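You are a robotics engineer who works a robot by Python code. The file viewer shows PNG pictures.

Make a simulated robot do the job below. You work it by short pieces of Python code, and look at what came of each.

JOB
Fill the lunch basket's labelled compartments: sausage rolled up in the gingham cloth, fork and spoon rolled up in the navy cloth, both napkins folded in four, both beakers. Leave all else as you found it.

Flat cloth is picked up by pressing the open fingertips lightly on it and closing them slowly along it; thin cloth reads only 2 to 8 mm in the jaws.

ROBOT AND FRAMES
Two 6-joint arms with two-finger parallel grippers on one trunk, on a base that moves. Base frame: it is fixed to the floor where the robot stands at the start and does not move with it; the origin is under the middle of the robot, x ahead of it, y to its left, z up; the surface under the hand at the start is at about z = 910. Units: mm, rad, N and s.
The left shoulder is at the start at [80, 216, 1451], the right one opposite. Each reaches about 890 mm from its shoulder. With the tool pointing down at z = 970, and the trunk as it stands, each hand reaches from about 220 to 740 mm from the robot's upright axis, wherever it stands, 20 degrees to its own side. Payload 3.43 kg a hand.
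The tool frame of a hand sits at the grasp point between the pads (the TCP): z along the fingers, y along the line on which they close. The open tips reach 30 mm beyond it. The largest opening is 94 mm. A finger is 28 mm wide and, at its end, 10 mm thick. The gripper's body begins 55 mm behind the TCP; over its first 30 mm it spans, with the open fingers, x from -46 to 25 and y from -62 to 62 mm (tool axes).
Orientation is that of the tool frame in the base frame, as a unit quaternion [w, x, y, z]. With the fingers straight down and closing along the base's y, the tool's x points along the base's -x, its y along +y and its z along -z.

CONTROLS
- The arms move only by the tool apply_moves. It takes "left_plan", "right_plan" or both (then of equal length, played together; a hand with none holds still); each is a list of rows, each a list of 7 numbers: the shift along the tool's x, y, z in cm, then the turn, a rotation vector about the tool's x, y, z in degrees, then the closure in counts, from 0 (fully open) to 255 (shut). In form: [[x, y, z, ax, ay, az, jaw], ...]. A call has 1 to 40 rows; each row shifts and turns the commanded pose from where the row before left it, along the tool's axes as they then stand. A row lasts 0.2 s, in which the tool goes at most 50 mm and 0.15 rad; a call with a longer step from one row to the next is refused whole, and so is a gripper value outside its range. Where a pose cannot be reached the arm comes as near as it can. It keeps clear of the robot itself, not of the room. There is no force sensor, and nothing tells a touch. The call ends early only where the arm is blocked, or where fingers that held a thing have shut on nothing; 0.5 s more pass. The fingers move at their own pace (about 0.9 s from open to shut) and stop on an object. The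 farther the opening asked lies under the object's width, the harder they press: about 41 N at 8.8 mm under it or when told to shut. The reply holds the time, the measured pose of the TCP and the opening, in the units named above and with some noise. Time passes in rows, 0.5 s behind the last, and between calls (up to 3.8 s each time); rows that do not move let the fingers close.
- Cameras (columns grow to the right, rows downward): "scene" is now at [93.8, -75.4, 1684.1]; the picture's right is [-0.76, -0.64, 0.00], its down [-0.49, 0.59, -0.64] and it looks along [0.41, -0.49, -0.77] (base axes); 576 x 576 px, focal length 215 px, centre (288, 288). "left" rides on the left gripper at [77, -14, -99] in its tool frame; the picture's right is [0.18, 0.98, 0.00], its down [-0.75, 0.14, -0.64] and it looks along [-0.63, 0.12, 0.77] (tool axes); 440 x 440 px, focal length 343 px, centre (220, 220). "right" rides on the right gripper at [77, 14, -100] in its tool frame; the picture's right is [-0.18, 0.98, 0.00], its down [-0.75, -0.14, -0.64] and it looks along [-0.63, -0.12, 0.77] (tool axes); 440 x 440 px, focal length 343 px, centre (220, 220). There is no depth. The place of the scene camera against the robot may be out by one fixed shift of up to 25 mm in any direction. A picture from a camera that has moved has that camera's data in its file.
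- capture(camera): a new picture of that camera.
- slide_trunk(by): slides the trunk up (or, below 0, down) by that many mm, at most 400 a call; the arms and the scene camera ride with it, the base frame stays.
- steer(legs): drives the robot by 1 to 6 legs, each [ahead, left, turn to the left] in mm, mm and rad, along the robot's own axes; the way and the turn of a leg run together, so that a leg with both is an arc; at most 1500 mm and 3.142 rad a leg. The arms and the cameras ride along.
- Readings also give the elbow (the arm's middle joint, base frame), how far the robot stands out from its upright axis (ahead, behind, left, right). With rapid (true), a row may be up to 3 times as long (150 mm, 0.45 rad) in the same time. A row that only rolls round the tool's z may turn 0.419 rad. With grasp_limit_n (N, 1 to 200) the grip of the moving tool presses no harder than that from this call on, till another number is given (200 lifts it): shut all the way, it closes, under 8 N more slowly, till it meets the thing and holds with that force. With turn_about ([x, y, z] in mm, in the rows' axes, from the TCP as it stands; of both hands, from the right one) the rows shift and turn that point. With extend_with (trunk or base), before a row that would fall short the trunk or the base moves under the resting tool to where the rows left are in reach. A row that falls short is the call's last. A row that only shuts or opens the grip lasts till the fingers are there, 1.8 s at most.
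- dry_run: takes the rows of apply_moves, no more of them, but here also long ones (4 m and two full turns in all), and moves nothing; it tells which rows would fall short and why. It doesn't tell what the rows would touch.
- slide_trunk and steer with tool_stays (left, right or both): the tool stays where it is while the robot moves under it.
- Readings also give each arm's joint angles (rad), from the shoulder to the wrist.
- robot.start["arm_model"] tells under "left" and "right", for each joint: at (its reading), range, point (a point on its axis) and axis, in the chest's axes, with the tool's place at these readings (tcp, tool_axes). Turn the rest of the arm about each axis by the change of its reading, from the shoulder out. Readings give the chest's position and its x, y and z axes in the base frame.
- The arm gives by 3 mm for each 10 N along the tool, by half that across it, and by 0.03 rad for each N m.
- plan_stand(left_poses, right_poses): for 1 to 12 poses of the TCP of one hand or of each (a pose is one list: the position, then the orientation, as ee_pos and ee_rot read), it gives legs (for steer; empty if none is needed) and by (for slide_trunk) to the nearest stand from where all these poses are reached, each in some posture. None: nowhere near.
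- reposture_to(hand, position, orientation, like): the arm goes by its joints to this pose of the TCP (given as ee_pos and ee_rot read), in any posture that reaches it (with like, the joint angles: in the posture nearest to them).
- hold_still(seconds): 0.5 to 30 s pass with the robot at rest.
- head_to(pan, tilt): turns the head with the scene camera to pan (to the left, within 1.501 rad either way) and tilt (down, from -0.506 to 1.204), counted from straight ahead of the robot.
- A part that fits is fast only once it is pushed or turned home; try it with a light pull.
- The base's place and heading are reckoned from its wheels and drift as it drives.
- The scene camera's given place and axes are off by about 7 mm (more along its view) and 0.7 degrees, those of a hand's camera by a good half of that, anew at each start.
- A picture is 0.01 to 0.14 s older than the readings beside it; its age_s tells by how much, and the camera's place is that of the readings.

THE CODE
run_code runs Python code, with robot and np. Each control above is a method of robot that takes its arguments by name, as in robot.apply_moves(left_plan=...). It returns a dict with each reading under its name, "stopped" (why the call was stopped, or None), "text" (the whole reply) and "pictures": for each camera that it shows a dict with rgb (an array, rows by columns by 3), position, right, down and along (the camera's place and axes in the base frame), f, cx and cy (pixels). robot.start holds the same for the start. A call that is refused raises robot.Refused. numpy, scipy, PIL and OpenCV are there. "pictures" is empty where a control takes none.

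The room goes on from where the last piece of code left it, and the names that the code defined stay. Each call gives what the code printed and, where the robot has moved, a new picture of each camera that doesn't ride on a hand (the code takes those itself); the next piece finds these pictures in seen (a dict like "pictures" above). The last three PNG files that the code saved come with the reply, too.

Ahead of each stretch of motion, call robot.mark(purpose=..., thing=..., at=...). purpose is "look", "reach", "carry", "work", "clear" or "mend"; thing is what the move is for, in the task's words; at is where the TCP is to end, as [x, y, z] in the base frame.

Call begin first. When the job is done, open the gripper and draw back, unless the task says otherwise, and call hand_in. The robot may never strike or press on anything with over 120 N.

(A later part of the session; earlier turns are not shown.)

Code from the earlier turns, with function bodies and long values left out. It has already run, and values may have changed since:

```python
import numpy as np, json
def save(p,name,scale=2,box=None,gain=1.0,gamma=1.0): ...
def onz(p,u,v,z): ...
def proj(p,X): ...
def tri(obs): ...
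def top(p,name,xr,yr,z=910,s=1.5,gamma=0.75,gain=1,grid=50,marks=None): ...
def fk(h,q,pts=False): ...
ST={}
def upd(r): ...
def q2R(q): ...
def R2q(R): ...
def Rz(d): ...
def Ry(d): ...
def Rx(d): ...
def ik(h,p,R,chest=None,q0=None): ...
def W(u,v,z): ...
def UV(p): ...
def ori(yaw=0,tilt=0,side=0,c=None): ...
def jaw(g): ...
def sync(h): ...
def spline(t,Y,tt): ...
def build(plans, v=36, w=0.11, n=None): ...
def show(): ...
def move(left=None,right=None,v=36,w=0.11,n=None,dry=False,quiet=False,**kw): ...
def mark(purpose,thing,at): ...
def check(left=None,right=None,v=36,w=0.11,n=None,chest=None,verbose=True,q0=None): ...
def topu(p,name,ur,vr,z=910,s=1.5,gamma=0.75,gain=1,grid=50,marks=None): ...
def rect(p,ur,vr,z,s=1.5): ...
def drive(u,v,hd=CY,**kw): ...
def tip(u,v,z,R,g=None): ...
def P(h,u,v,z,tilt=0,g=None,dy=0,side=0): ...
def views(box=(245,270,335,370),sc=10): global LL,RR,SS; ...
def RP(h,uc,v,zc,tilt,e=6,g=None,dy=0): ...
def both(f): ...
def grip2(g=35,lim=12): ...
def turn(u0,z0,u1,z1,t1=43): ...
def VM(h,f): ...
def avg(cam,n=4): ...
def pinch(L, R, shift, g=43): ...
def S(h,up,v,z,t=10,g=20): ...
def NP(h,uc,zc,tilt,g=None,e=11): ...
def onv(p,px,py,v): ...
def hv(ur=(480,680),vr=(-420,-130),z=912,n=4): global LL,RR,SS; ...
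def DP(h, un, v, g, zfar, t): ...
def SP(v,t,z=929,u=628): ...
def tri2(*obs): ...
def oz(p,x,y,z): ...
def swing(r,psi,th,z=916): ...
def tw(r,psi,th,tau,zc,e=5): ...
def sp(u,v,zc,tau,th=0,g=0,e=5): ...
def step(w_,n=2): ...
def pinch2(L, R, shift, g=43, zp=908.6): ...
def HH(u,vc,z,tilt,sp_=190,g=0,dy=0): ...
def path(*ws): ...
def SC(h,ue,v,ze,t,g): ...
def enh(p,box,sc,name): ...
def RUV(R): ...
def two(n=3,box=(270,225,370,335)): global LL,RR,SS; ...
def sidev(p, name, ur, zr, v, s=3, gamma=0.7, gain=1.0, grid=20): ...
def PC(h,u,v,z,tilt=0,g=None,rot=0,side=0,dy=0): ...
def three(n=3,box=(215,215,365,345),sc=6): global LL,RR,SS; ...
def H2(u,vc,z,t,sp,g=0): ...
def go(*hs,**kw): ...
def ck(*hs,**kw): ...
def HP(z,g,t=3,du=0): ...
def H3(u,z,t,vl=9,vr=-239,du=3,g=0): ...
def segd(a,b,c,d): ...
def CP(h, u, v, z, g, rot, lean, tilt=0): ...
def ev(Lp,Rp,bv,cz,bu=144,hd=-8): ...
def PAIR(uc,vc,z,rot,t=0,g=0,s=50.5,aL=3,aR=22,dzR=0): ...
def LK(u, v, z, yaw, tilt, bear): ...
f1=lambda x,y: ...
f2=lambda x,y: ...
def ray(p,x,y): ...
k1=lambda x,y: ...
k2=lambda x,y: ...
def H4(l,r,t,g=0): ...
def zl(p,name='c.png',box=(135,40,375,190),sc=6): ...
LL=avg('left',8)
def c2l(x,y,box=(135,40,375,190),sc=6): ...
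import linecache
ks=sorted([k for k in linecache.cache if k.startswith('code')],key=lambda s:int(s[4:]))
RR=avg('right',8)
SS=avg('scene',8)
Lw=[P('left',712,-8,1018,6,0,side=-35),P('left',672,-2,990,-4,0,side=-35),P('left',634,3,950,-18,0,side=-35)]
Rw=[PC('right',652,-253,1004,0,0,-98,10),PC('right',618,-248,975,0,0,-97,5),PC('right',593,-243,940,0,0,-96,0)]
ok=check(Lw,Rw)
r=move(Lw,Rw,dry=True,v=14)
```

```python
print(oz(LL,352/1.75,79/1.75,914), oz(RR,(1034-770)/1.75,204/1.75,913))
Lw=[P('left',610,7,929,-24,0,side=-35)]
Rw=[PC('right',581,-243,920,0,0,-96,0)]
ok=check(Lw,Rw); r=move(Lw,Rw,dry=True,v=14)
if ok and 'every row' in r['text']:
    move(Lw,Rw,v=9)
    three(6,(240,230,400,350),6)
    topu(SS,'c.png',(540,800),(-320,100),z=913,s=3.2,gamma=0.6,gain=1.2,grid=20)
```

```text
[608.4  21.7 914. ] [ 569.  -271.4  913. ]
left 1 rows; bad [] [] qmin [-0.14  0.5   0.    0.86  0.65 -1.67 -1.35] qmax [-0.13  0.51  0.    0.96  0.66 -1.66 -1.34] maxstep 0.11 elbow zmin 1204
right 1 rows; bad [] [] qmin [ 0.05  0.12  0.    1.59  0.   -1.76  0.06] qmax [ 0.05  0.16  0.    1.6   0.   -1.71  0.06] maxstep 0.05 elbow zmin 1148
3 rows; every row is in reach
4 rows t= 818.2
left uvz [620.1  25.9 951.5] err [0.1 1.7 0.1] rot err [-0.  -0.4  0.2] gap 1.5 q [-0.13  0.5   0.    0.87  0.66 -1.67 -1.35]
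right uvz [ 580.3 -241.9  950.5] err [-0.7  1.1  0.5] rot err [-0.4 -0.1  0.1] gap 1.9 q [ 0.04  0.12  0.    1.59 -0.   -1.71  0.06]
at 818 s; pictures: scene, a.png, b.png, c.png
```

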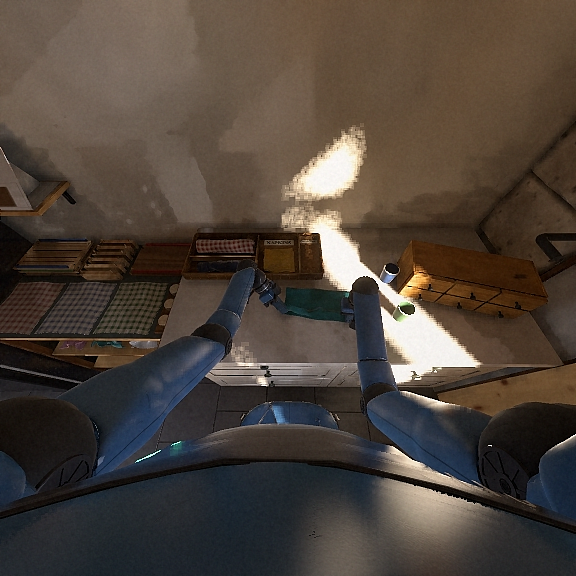

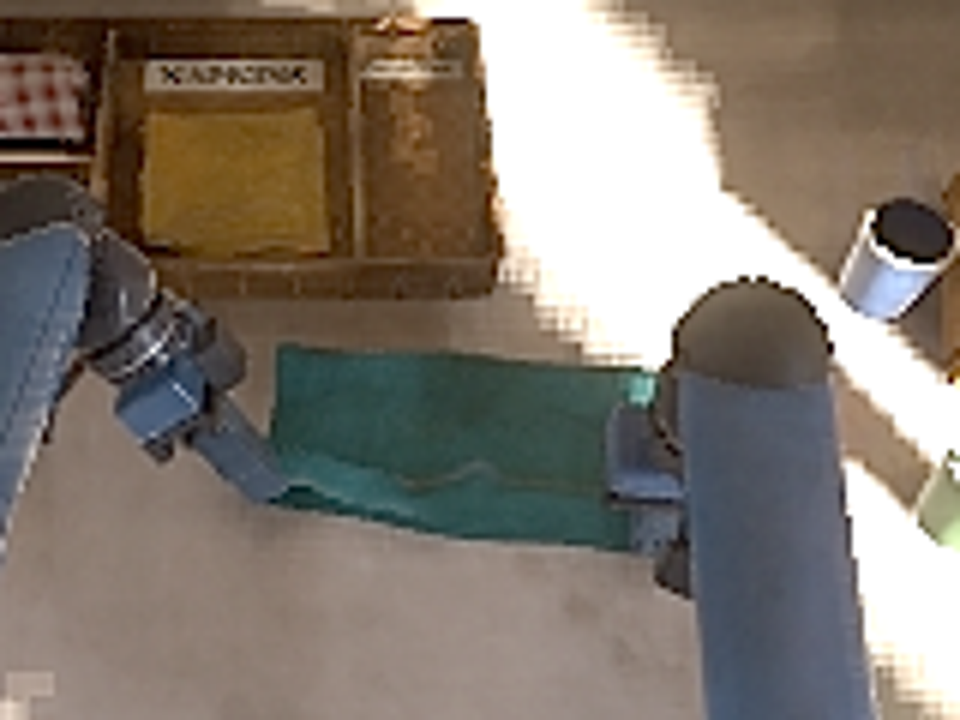

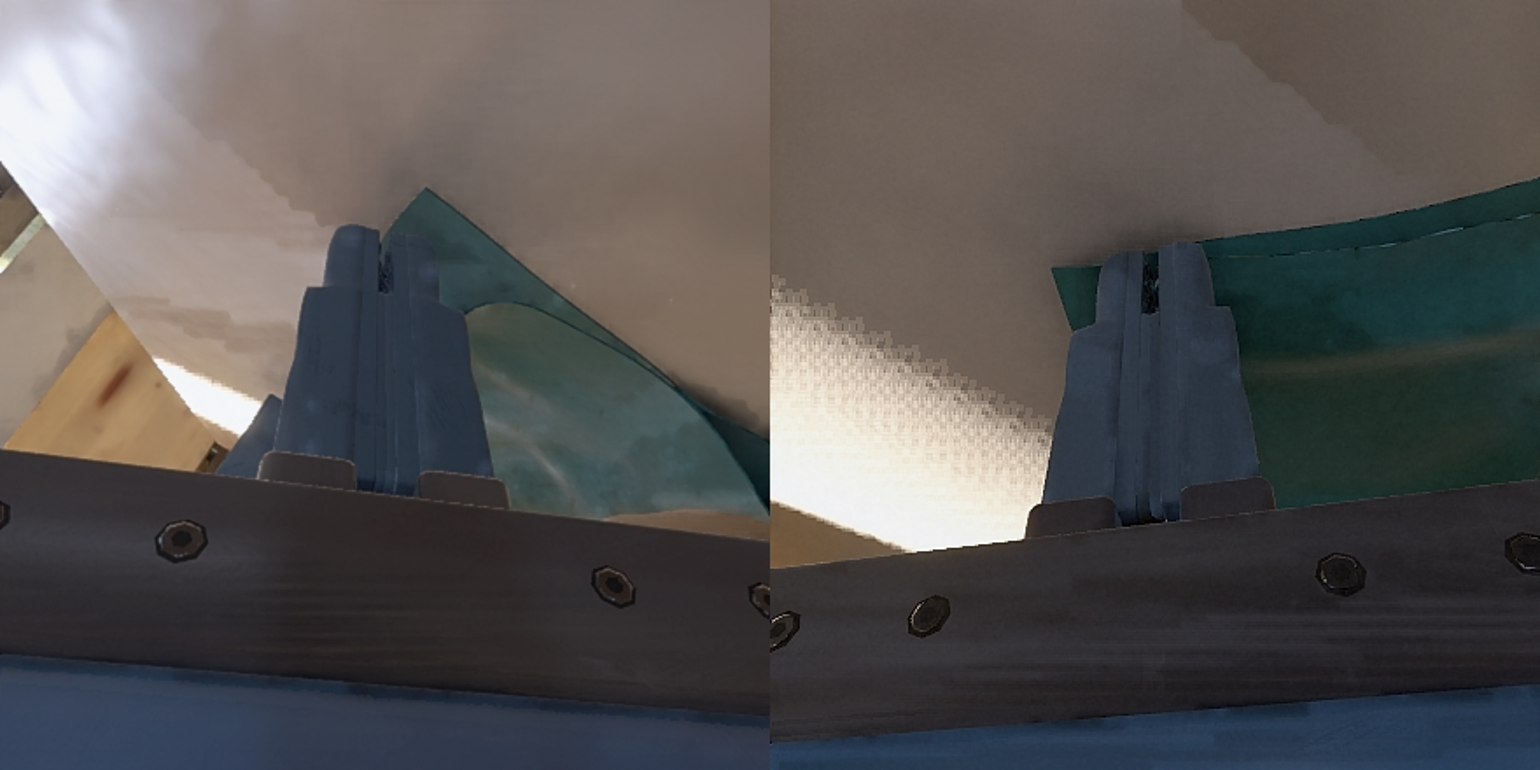

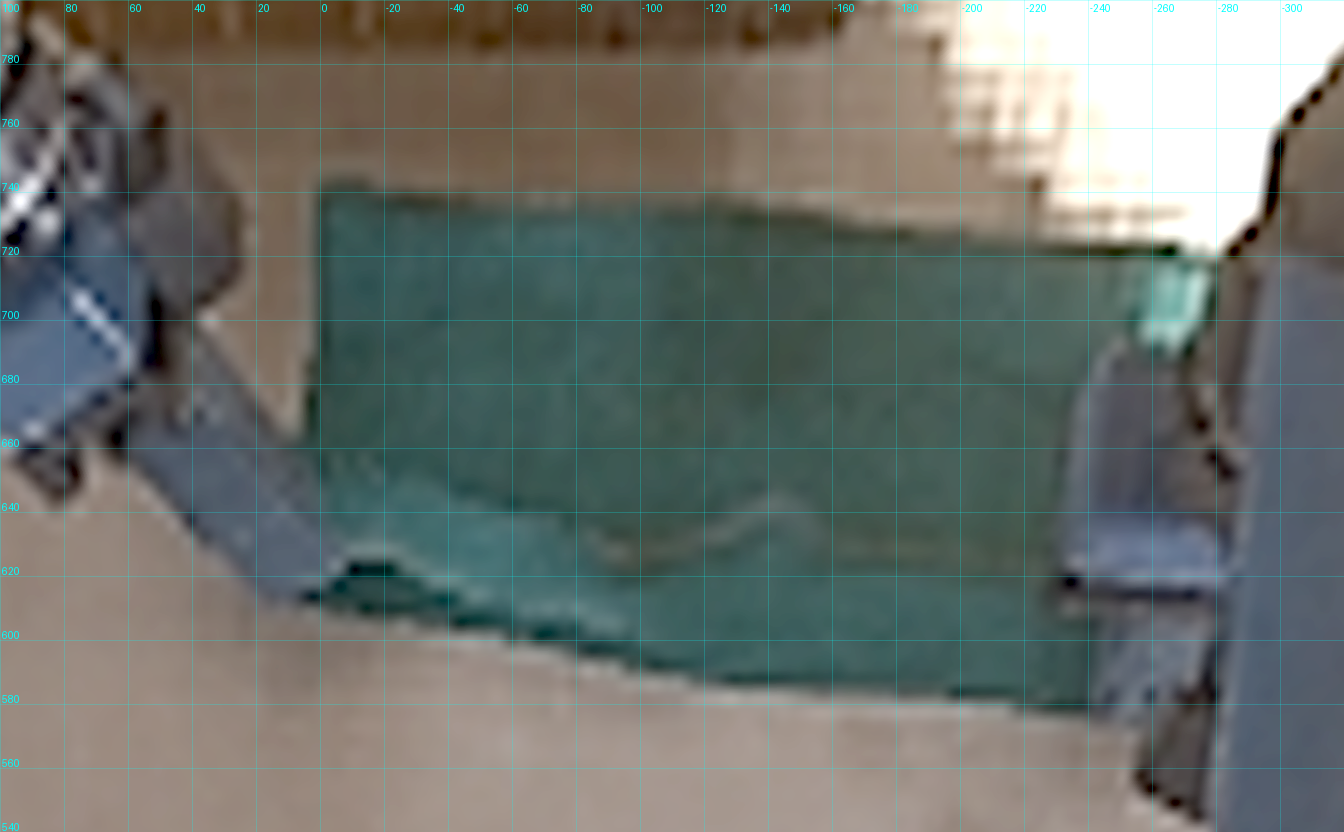

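```python
Lw=[P('left',605,8,925,-25,0,side=-35),P('left',596,9,928,-25,22,side=-35)]
Rw=[PC('right',578,-243,919,0,0,-96,0),PC('right',576,-258,920,0,30,-96,0)]
mark('clear','teal napkin (first fold)',Rw[-1][0])
move(Lw,Rw,n=[2,5])
three(6,(240,230,400,350),6)
topu(SS,'c.png',(540,800),(-320,100),z=913,s=3.2,gamma=0.6,gain=1.2,grid=20)
```

```text
7 rows t= 820.0
left uvz [605.9  27.7 950.2] err [-0.4  1.5 -0.1] rot err [ 0.1 -0.2  0.1] gap 22.2 q [-0.13  0.46  0.    0.94  0.66 -1.71 -1.32]
right uvz [ 574.9 -257.2  950.3] err [-1.1  0.8  0.3] rot err [-0.2  0.   0.1] gap 30.0 q [ 0.08  0.1   0.    1.61 -0.   -1.71  0.02]
at 820 s; pictures: scene, a.png, b.png, c.png
```

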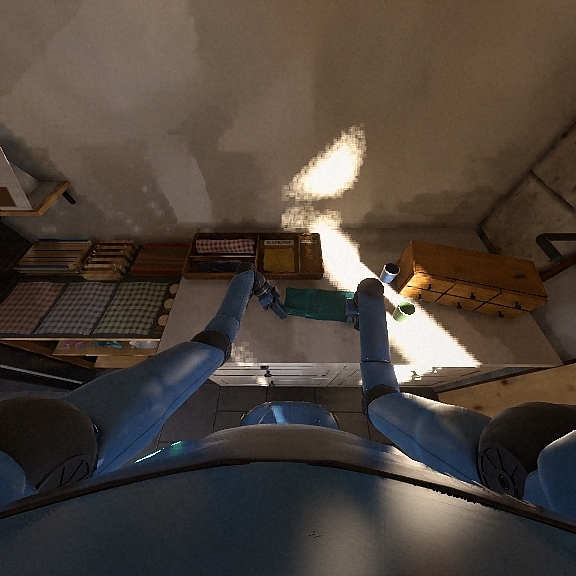

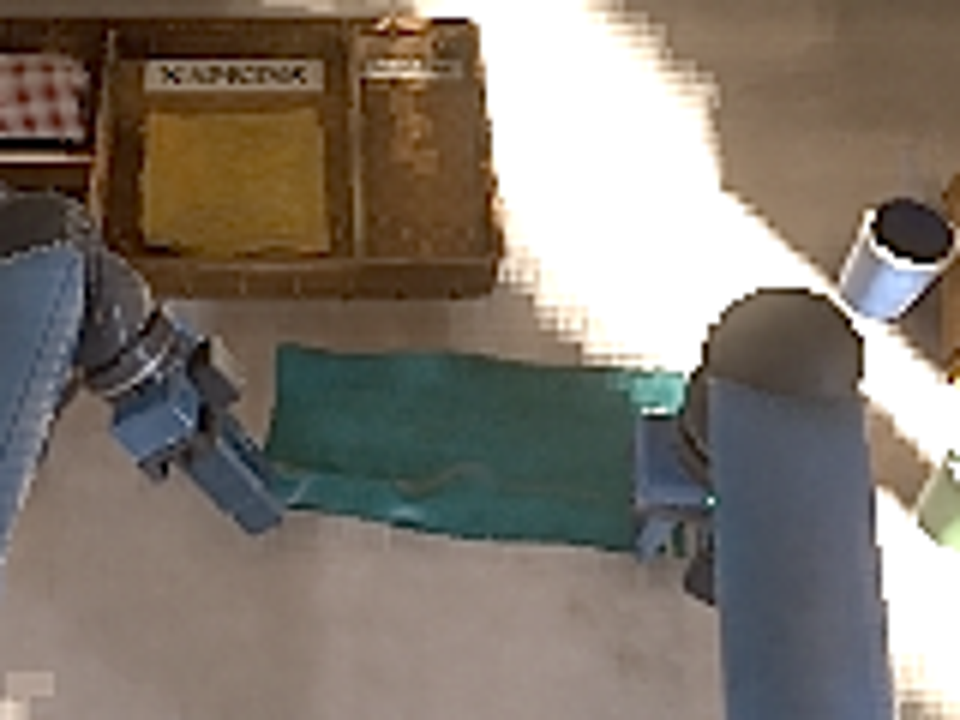

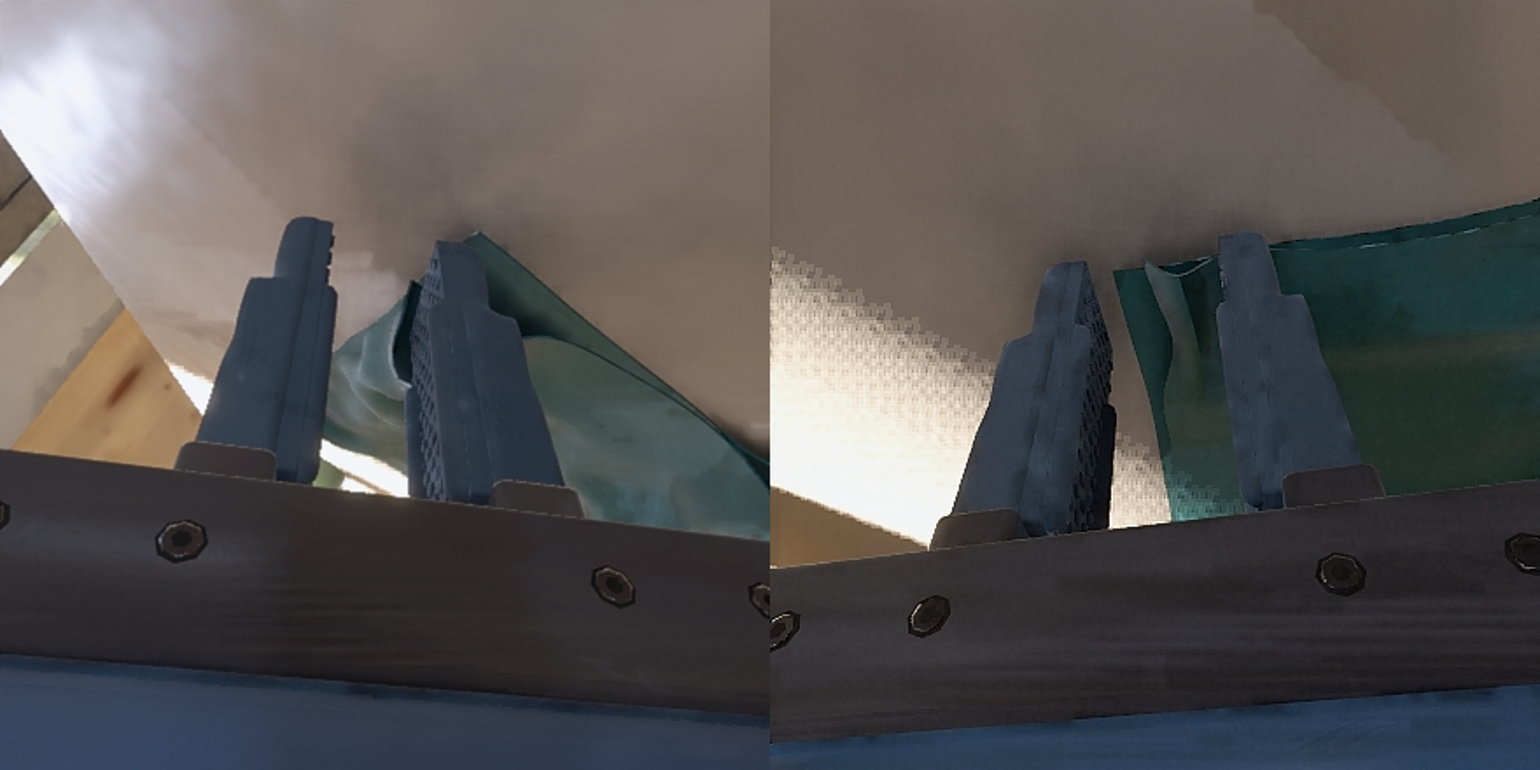

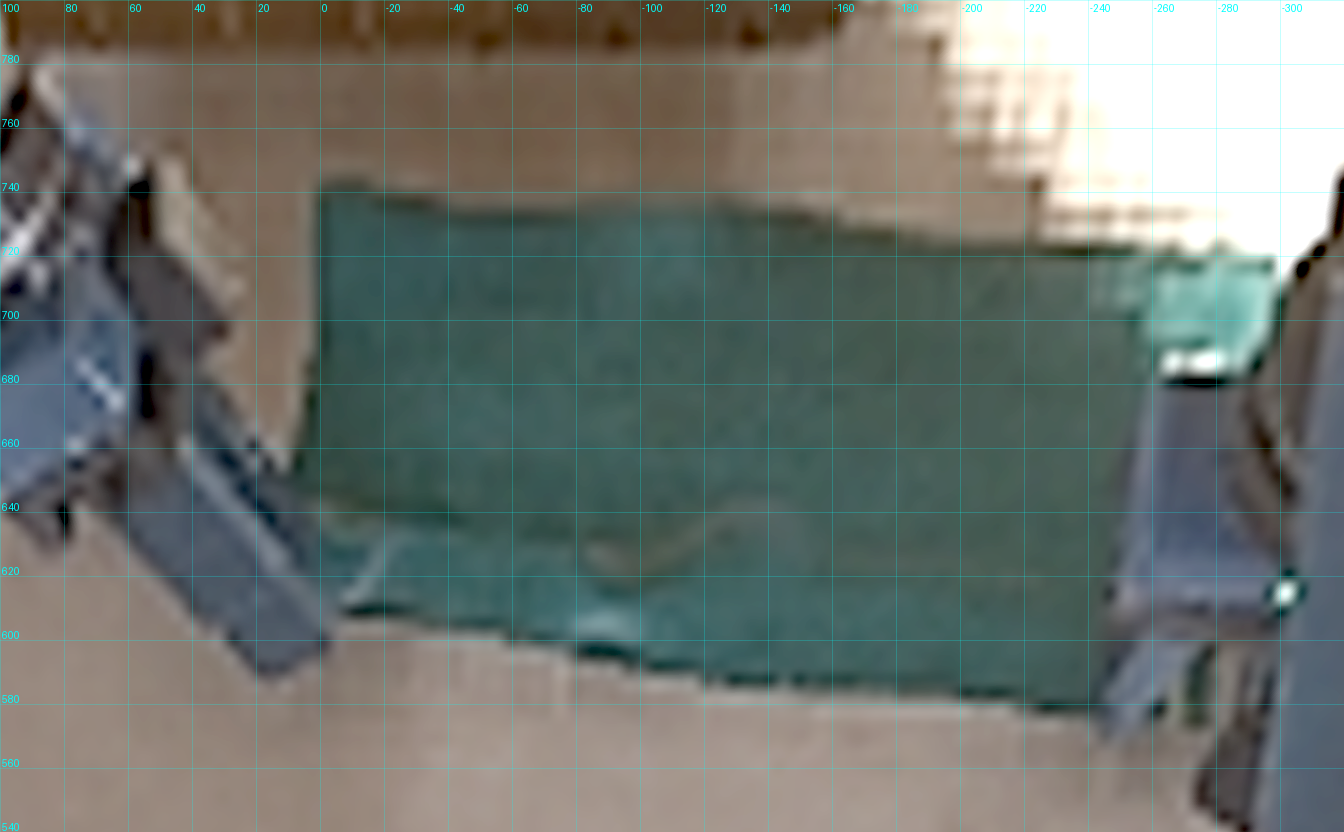

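```python
Lw=[P('left',586,12,934,-22,22,side=-35),P('left',574,24,938,-18,22,side=-35),P('left',585,70,975,0,30,side=-28)]
Rw=[PC('right',576,-260,935,0,32,-96,0),PC('right',577,-260,965,1,36,-92,3),PC('right',590,-250,990,4,40,-75,8)]
ok=check(Lw,Rw)
if ok:
    mark('clear','teal napkin (first fold)',Lw[-1][0])
    move(Lw,Rw,n=[3,3,3])
    three(6,(240,230,400,350),6)
    topu(SS,'c.png',(540,800),(-320,100),z=913,s=3.2,gamma=0.6,gain=1.2,grid=20)
```

```text
left 6 rows; bad [] [] qmin [-0.13  0.14  0.    0.92  0.49 -1.75 -1.41] qmax [-0.07  0.47  0.    1.64  0.67 -1.7  -1.31] maxstep 0.16 elbow zmin 1150
right 6 rows; bad [] [] qmin [ 0.05  0.07  0.    1.6  -0.02 -1.8  -0.32] qmax [ 0.09  0.11  0.    1.86  0.   -1.71  0.02] maxstep 0.12 elbow zmin 1145
10 rows t= 822.9
left uvz [ 584.7   85.6 1001.4] err [-0.3  1.5 -0.1] rot err [ 0.3  0.1 -0.1] gap 28.1 q [-0.07  0.14  0.    1.65  0.49 -1.74 -1.41]
right uvz [ 584.3 -248.3 1020.2] err [-1.1  0.8  0.6] rot err [ 0.1 -0.3  0.1] gap 40.0 q [ 0.05  0.07  0.    1.87 -0.02 -1.78 -0.32]
at 823 s; pictures: scene, a.png, b.png, c.png
```

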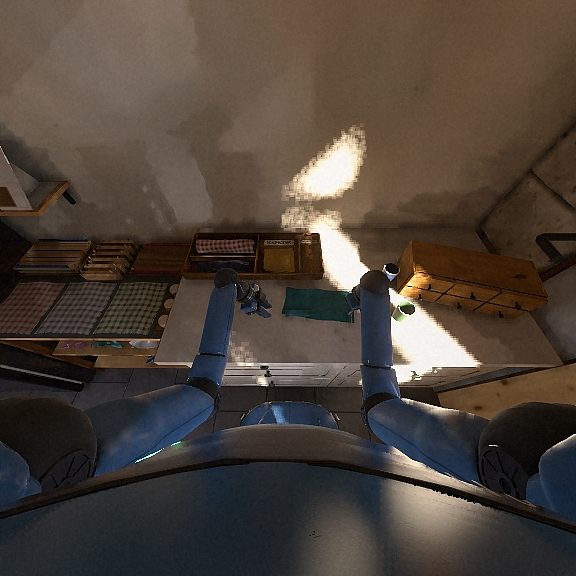

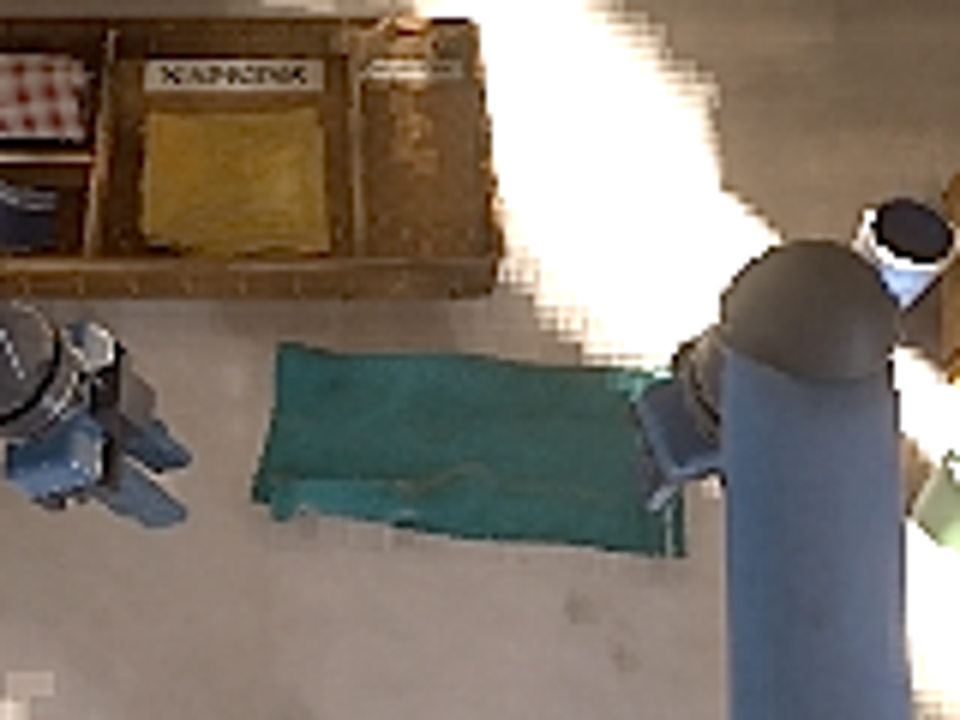

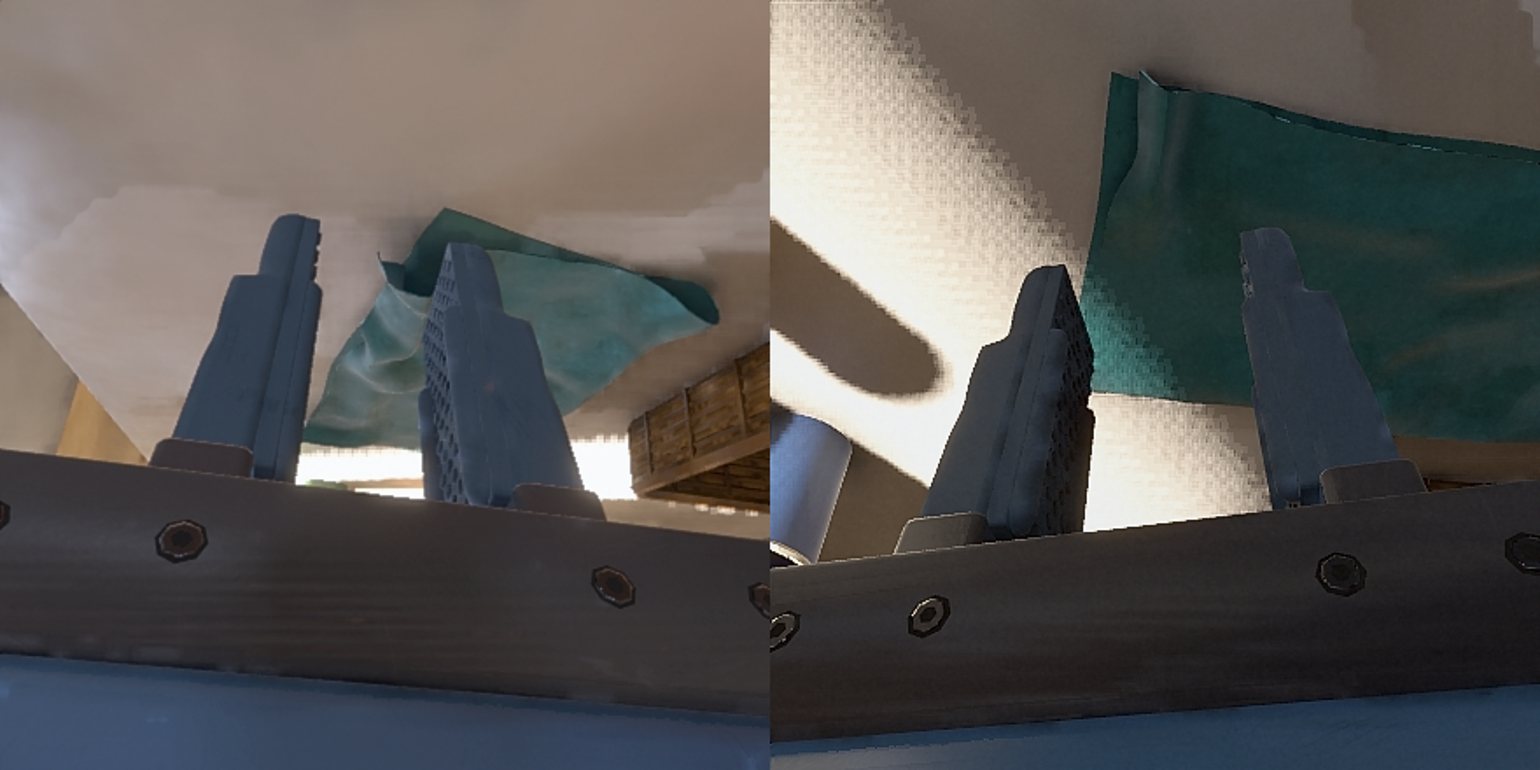

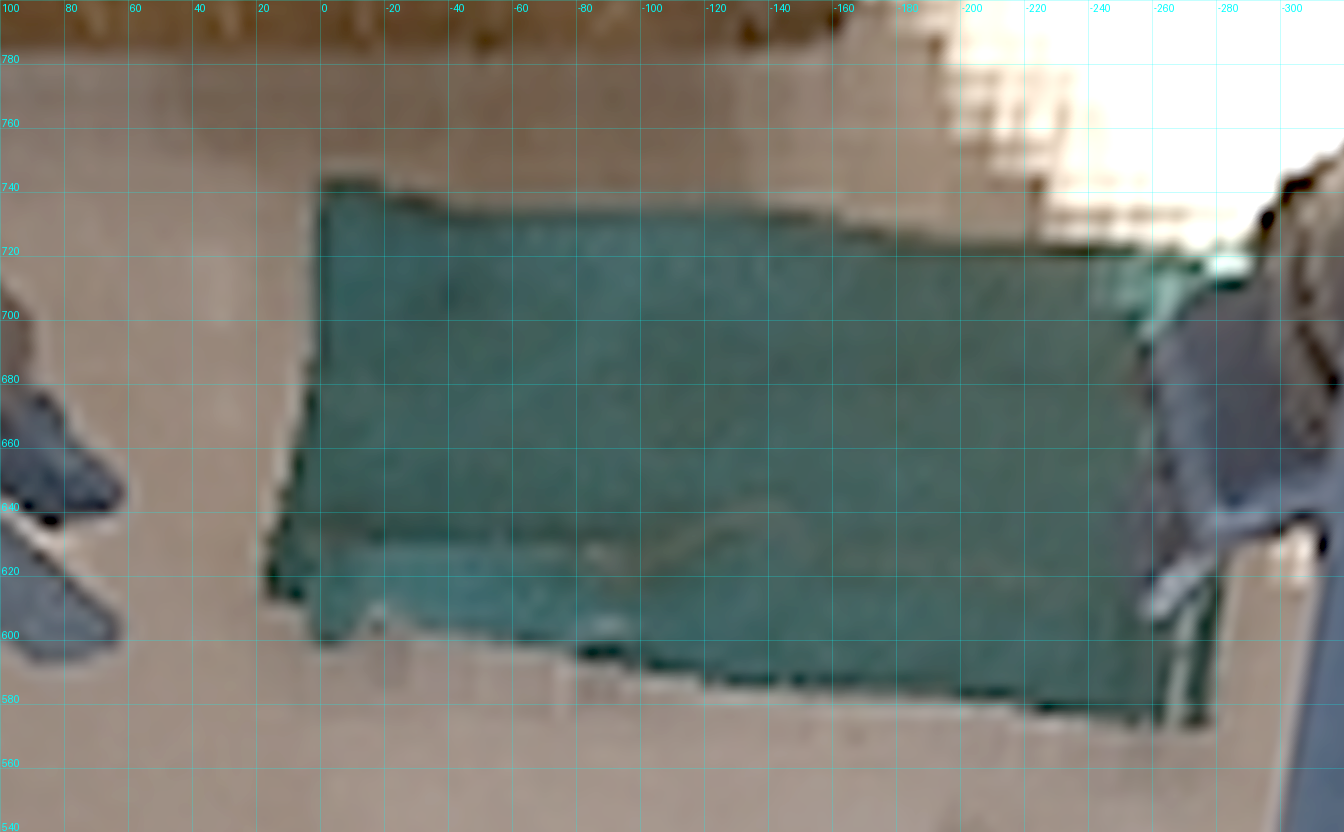

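```python
for bu,bv in ((143,5),(143,15),(135,10),(143,25)):
    print(bu,bv)
    for a,cz in (((657,-134,1018,-97,0,56),1503),((657,-134,910,-97,0,56),1450),((657,-132,1008,-82,3),1450),((665,-115,1055,-55,12),1450),((995,44,1096,0,52),1450),((840,44,950,0,30),1450)):
        L,R=PAIR(*a); e=ev(L,R,bv,cz,bu=bu); print('  ',a,e[0],e[1],e[2][-2:],e[3][-2:])
```

```text
143 5
   (657, -134, 1018, -97, 0, 56) [0. 0.] [ 92.  92. 177. 130.] [-1.61 -2.61] [-1.64  0.39]
   (657, -134, 910, -97, 0, 56) [0. 0.] [104. 104. 177. 130.] [-1.4  -2.61] [-1.47  0.42]
   (657, -132, 1008, -82, 3) [0. 0.] [122. 119. 177. 130.] [-1.76 -2.38] [-1.76  0.05]
   (665, -115, 1055, -55, 12) [0. 0.] [164. 155. 177. 130.] [-1.86 -1.96] [-1.85 -0.49]
   (995, 44, 1096, 0, 52) [0. 0.] [178. 170. 177. 130.] [-0.88 -1.23] [-0.76 -1.7 ]
   (840, 44, 950, 0, 30) [0. 0.] [178. 170. 177. 130.] [-1.22 -1.27] [-1.09 -1.51]
143 15
   (657, -134, 1018, -97, 0, 56) [0. 0.] [ 95.  95. 177. 130.] [-1.59 -2.6 ] [-1.64  0.36]
   (657, -134, 910, -97, 0, 56) [0. 0.] [108. 108. 177. 130.] [-1.36 -2.59] [-1.46  0.39]
   (657, -132, 1008, -82, 3) [0. 0.] [124. 121. 177. 130.] [-1.74 -2.37] [-1.76  0.02]
   (665, -115, 1055, -55, 12) [0. 0.] [165. 156. 177. 130.] [-1.85 -1.95] [-1.85 -0.51]
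   (995, 44, 1096, 0, 52) [0. 0.] [178. 170. 177. 130.] [-0.88 -1.2 ] [-0.78 -1.72]
   (840, 44, 950, 0, 30) [0. 0.] [178. 170. 177. 130.] [-1.22 -1.25] [-1.1  -1.53]
135 10
   (657, -134, 1018, -97, 0, 56) [0. 0.] [ 93.  93. 177. 130.] [-1.57 -2.62] [-1.64  0.37]
   (657, -134, 910, -97, 0, 56) [0. 0.] [108. 108. 177. 130.] [-1.34 -2.61] [-1.46  0.39]
   (657, -132, 1008, -82, 3) [0. 0.] [122. 119. 177. 130.] [-1.73 -2.38] [-1.76  0.03]
   (665, -115, 1055, -55, 12) [0. 0.] [164. 155. 177. 130.] [-1.84 -1.96] [-1.85 -0.5 ]
   (995, 44, 1096, 0, 52) [0. 0.] [178. 170. 177. 130.] [-0.85 -1.21] [-0.74 -1.73]
   (840, 44, 950, 0, 30) [0. 0.] [178. 170. 177. 130.] [-1.21 -1.26] [-1.08 -1.53]
143 25
   (657, -134, 1018, -97, 0, 56) [0. 0.] [ 98.  98. 177. 130.] [-1.56 -2.59] [-1.63  0.33]
   (657, -134, 910, -97, 0, 56) [0. 0.] [113. 113. 177. 130.] [-1.31 -2.58] [-1.46  0.36]
   (657, -132, 1008, -82, 3) [0. 0.] [126. 123. 177. 130.] [-1.72 -2.35] [-1.76 -0.  ]
   (665, -115, 1055, -55, 12) [0. 0.] [166. 157. 177. 130.] [-1.83 -1.93] [-1.85 -0.54]
   (995, 44, 1096, 0, 52) [0. 0.] [178. 170. 177. 130.] [-0.87 -1.18] [-0.79 -1.73]
   (840, 44, 950, 0, 30) [0. 0.] [178. 170. 177. 130.] [-1.22 -1.22] [-1.11 -1.55]
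at 823 s; pictures: none, as the robot has not moved
```

```python
mark('reach','teal napkin (centre line of the strip)',PAIR(657,-134,912,-97)[0][0])
drive(143,28)
Lw=[PC('left',680,45,1005,14,40,-28,-10),PC('left',708,-60,1018,6,50,-60,1),PAIR(657,-134,1018,-89,0,56)[0]]
Rw=[PC('right',605,-190,1005,4,46,-78,14),PC('right',598,-165,1016,2,52,-84,20),PAIR(657,-134,1018,-89,0,56)[1]]
print([ev(a,b,28,1503,bu=143)[1] for a,b in zip(Lw,Rw)])
check(Lw,Rw); r=move(Lw,Rw,dry=True); show()
```

```text
stopped None base uv [143.6  33.1   0. ] -7.91 chest [148.4, 15.3, 1503.6]
[array([311., 310., 305., 271.]), array([198., 195., 215., 176.]), array([116., 116., 177., 130.])]
left 17 rows; bad [] [] qmin [-0.69  0.14  0.    0.77 -0.04 -1.73 -2.44] qmax [-0.06  0.82  0.    1.64  0.5  -1.55 -1.42] maxstep 0.09 elbow zmin 1149
right 17 rows; bad [] [] qmin [-0.14 -0.14  0.    1.86 -0.05 -1.78 -0.32] qmax [ 0.05  0.07  0.    2.13 -0.   -1.61  0.12] maxstep 0.04 elbow zmin 1140
17 rows; every row is in reach
left uvz [627.8 130.4 999.7] err [0. 0. 0.] rot err [0. 0. 0.] gap 28.1 q [-0.06  0.14  0.    1.65  0.5  -1.74 -1.42]
right uvz [ 627.2 -203.7 1019.6] err [0. 0. 0.] rot err [0. 0. 0.] gap 40.0 q [ 0.05  0.07  0.    1.87 -0.03 -1.78 -0.32]
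at 825 s; pictures: scene
```

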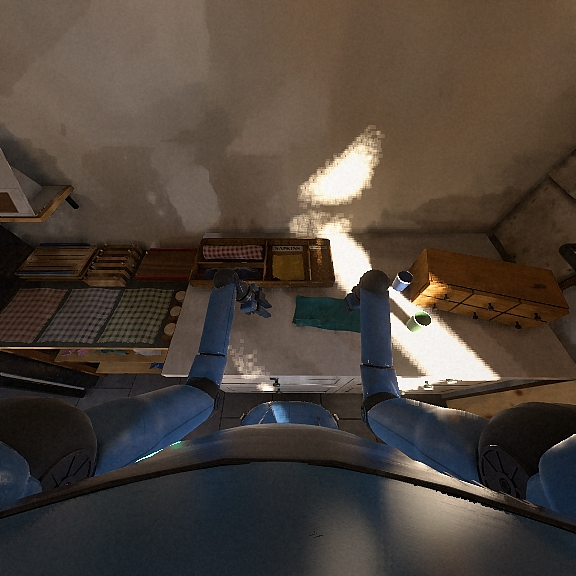

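```python
r=robot.hold_still(seconds=0.5); upd(r); sync('left'); sync('right'); show()
x,y,th=ST['robot x, y, heading'];print(UV([x,y,0]).round(1),np.degrees(th))
S6=avg('scene',12)
topu(S6,'a.png',(760,1100),(-200,200),918,3,grid=20)
topu(S6,'b.png',(760,1100),(-200,200),950,3,grid=20)
topu(S6,'c.png',(540,800),(-320,100),z=913,s=3.2,gamma=0.6,gain=1.2,grid=20)
```

```text
left uvz [ 625.   126.9 1001. ] err [0. 0. 0.] rot err [0. 0. 0.] gap 28.1 q [-0.06  0.14  0.    1.65  0.5  -1.74 -1.42]
right uvz [ 624.2 -207.1 1019.9] err [0. 0. 0.] rot err [0. 0. 0.] gap 40.0 q [ 0.05  0.07  0.    1.87 -0.03 -1.78 -0.32]
[142.6  33.8   0. ] -7.964113352318444
at 825 s; pictures: scene, a.png, b.png, c.png
```

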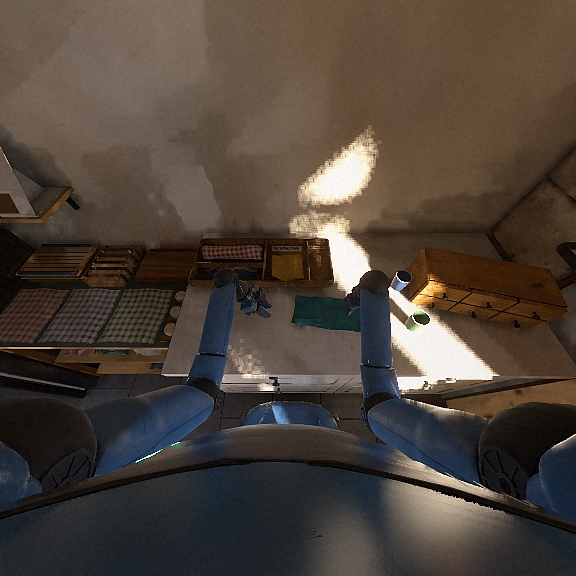

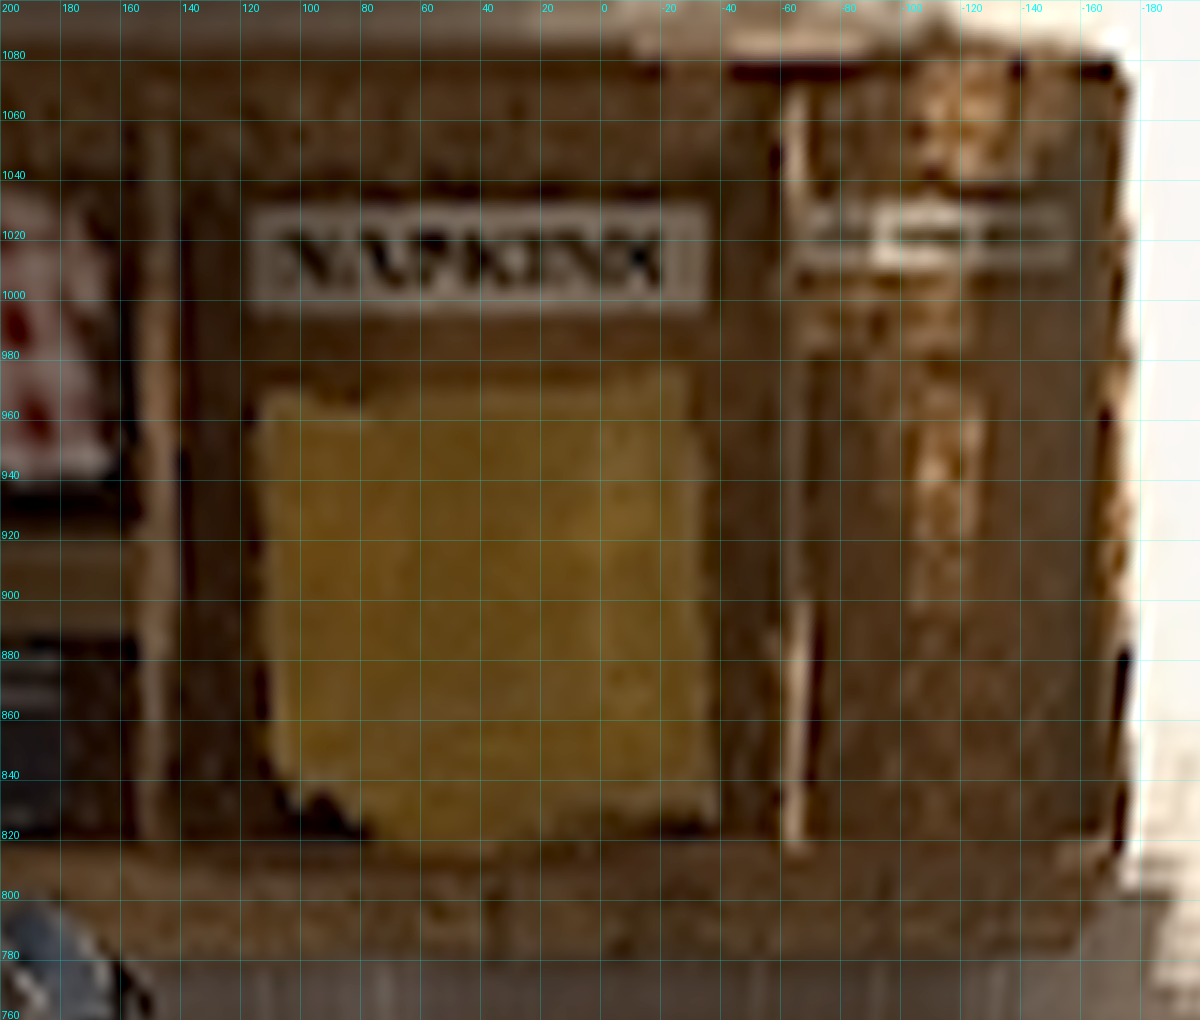

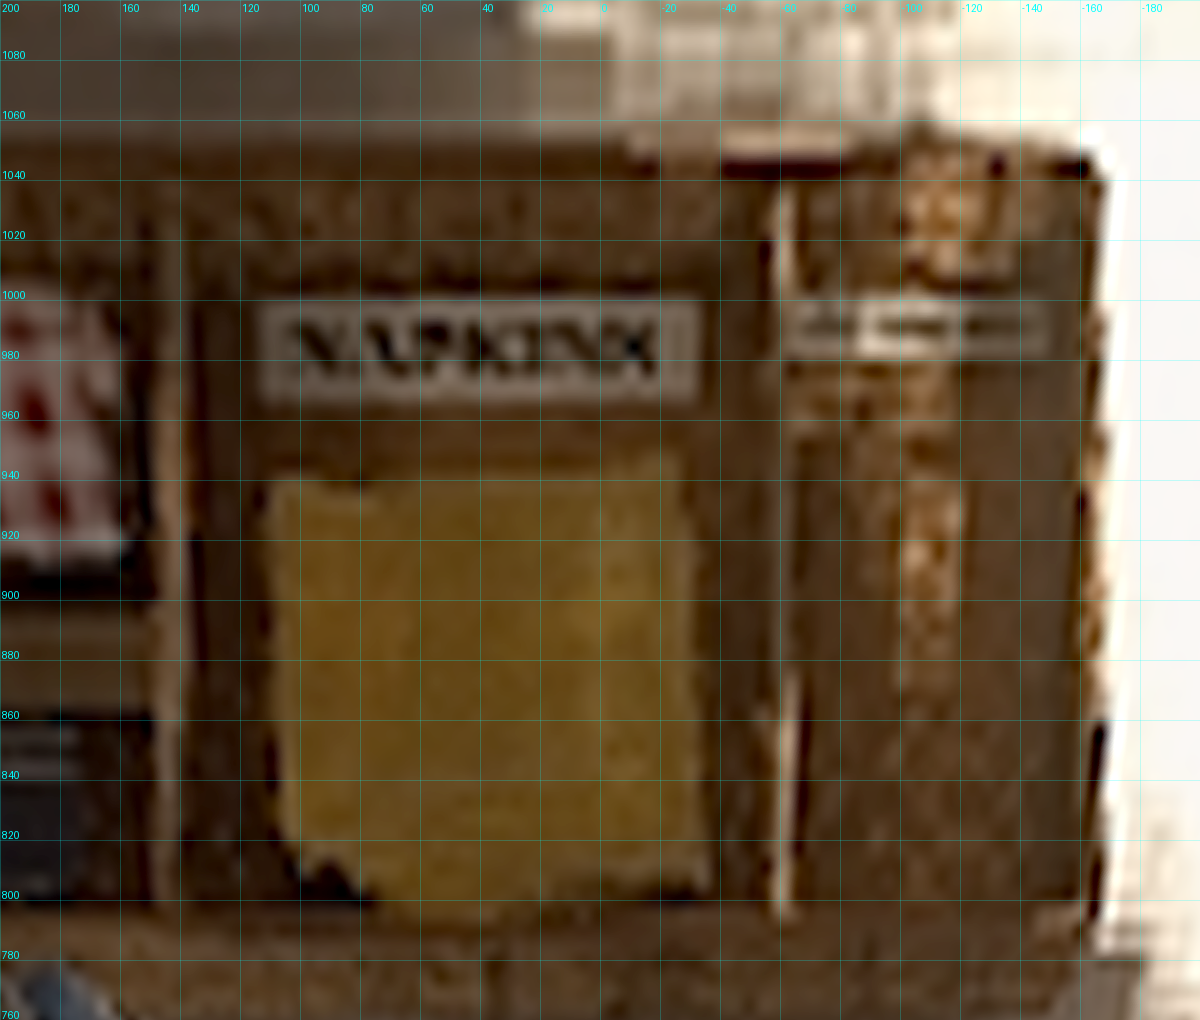

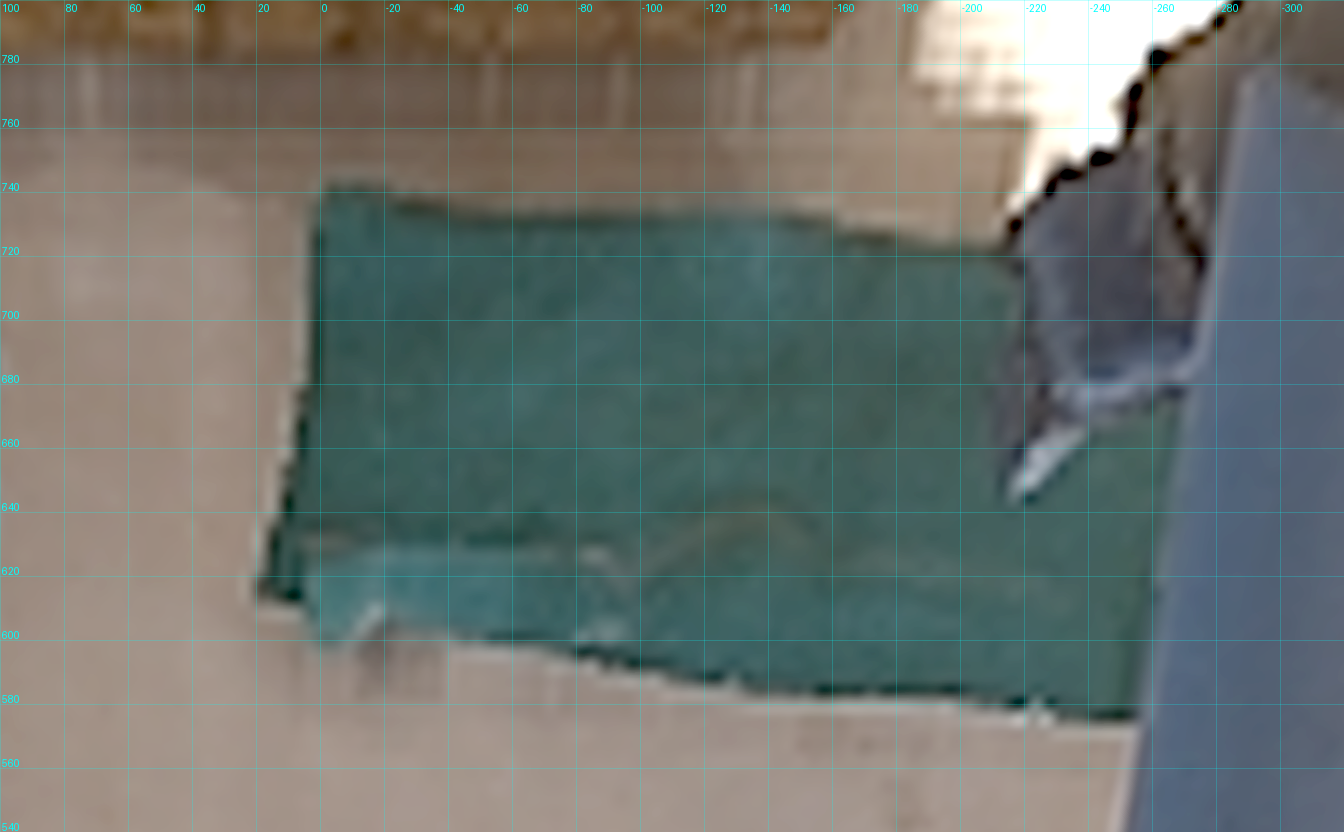

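```python
mark('reach','teal napkin (centre line of the strip)',PAIR(657,-134,912,-97)[0][0])
r=move(Lw,Rw,quiet=True)
if not r['stopped']:
    r=robot.slide_trunk(by=-53); upd(r); sync('left'); sync('right'); show()
    print(ST['chest position'])
    three(6,(250,230,410,360),6)
    print(go(PAIR(657,-134,925,-97,0,56,dzR=4.3),dry=True)['stopped'])
```

```text
left uvz [ 706.4 -132.9  995.1] err [0. 0. 0.] rot err [0. 0. 0.] gap 55.5 q [-0.68  0.82  0.    0.76 -0.03 -1.55 -2.46]
right uvz [ 596.5 -134.8  993.6] err [0. 0. 0.] rot err [0. 0. 0.] gap 57.0 q [-0.16 -0.11  0.    2.1  -0.06 -1.61  0.13]
[143.4, 11.4, 1450.8]
2 rows; every row is in reach
None
at 831 s; pictures: scene, a.png, b.png
```

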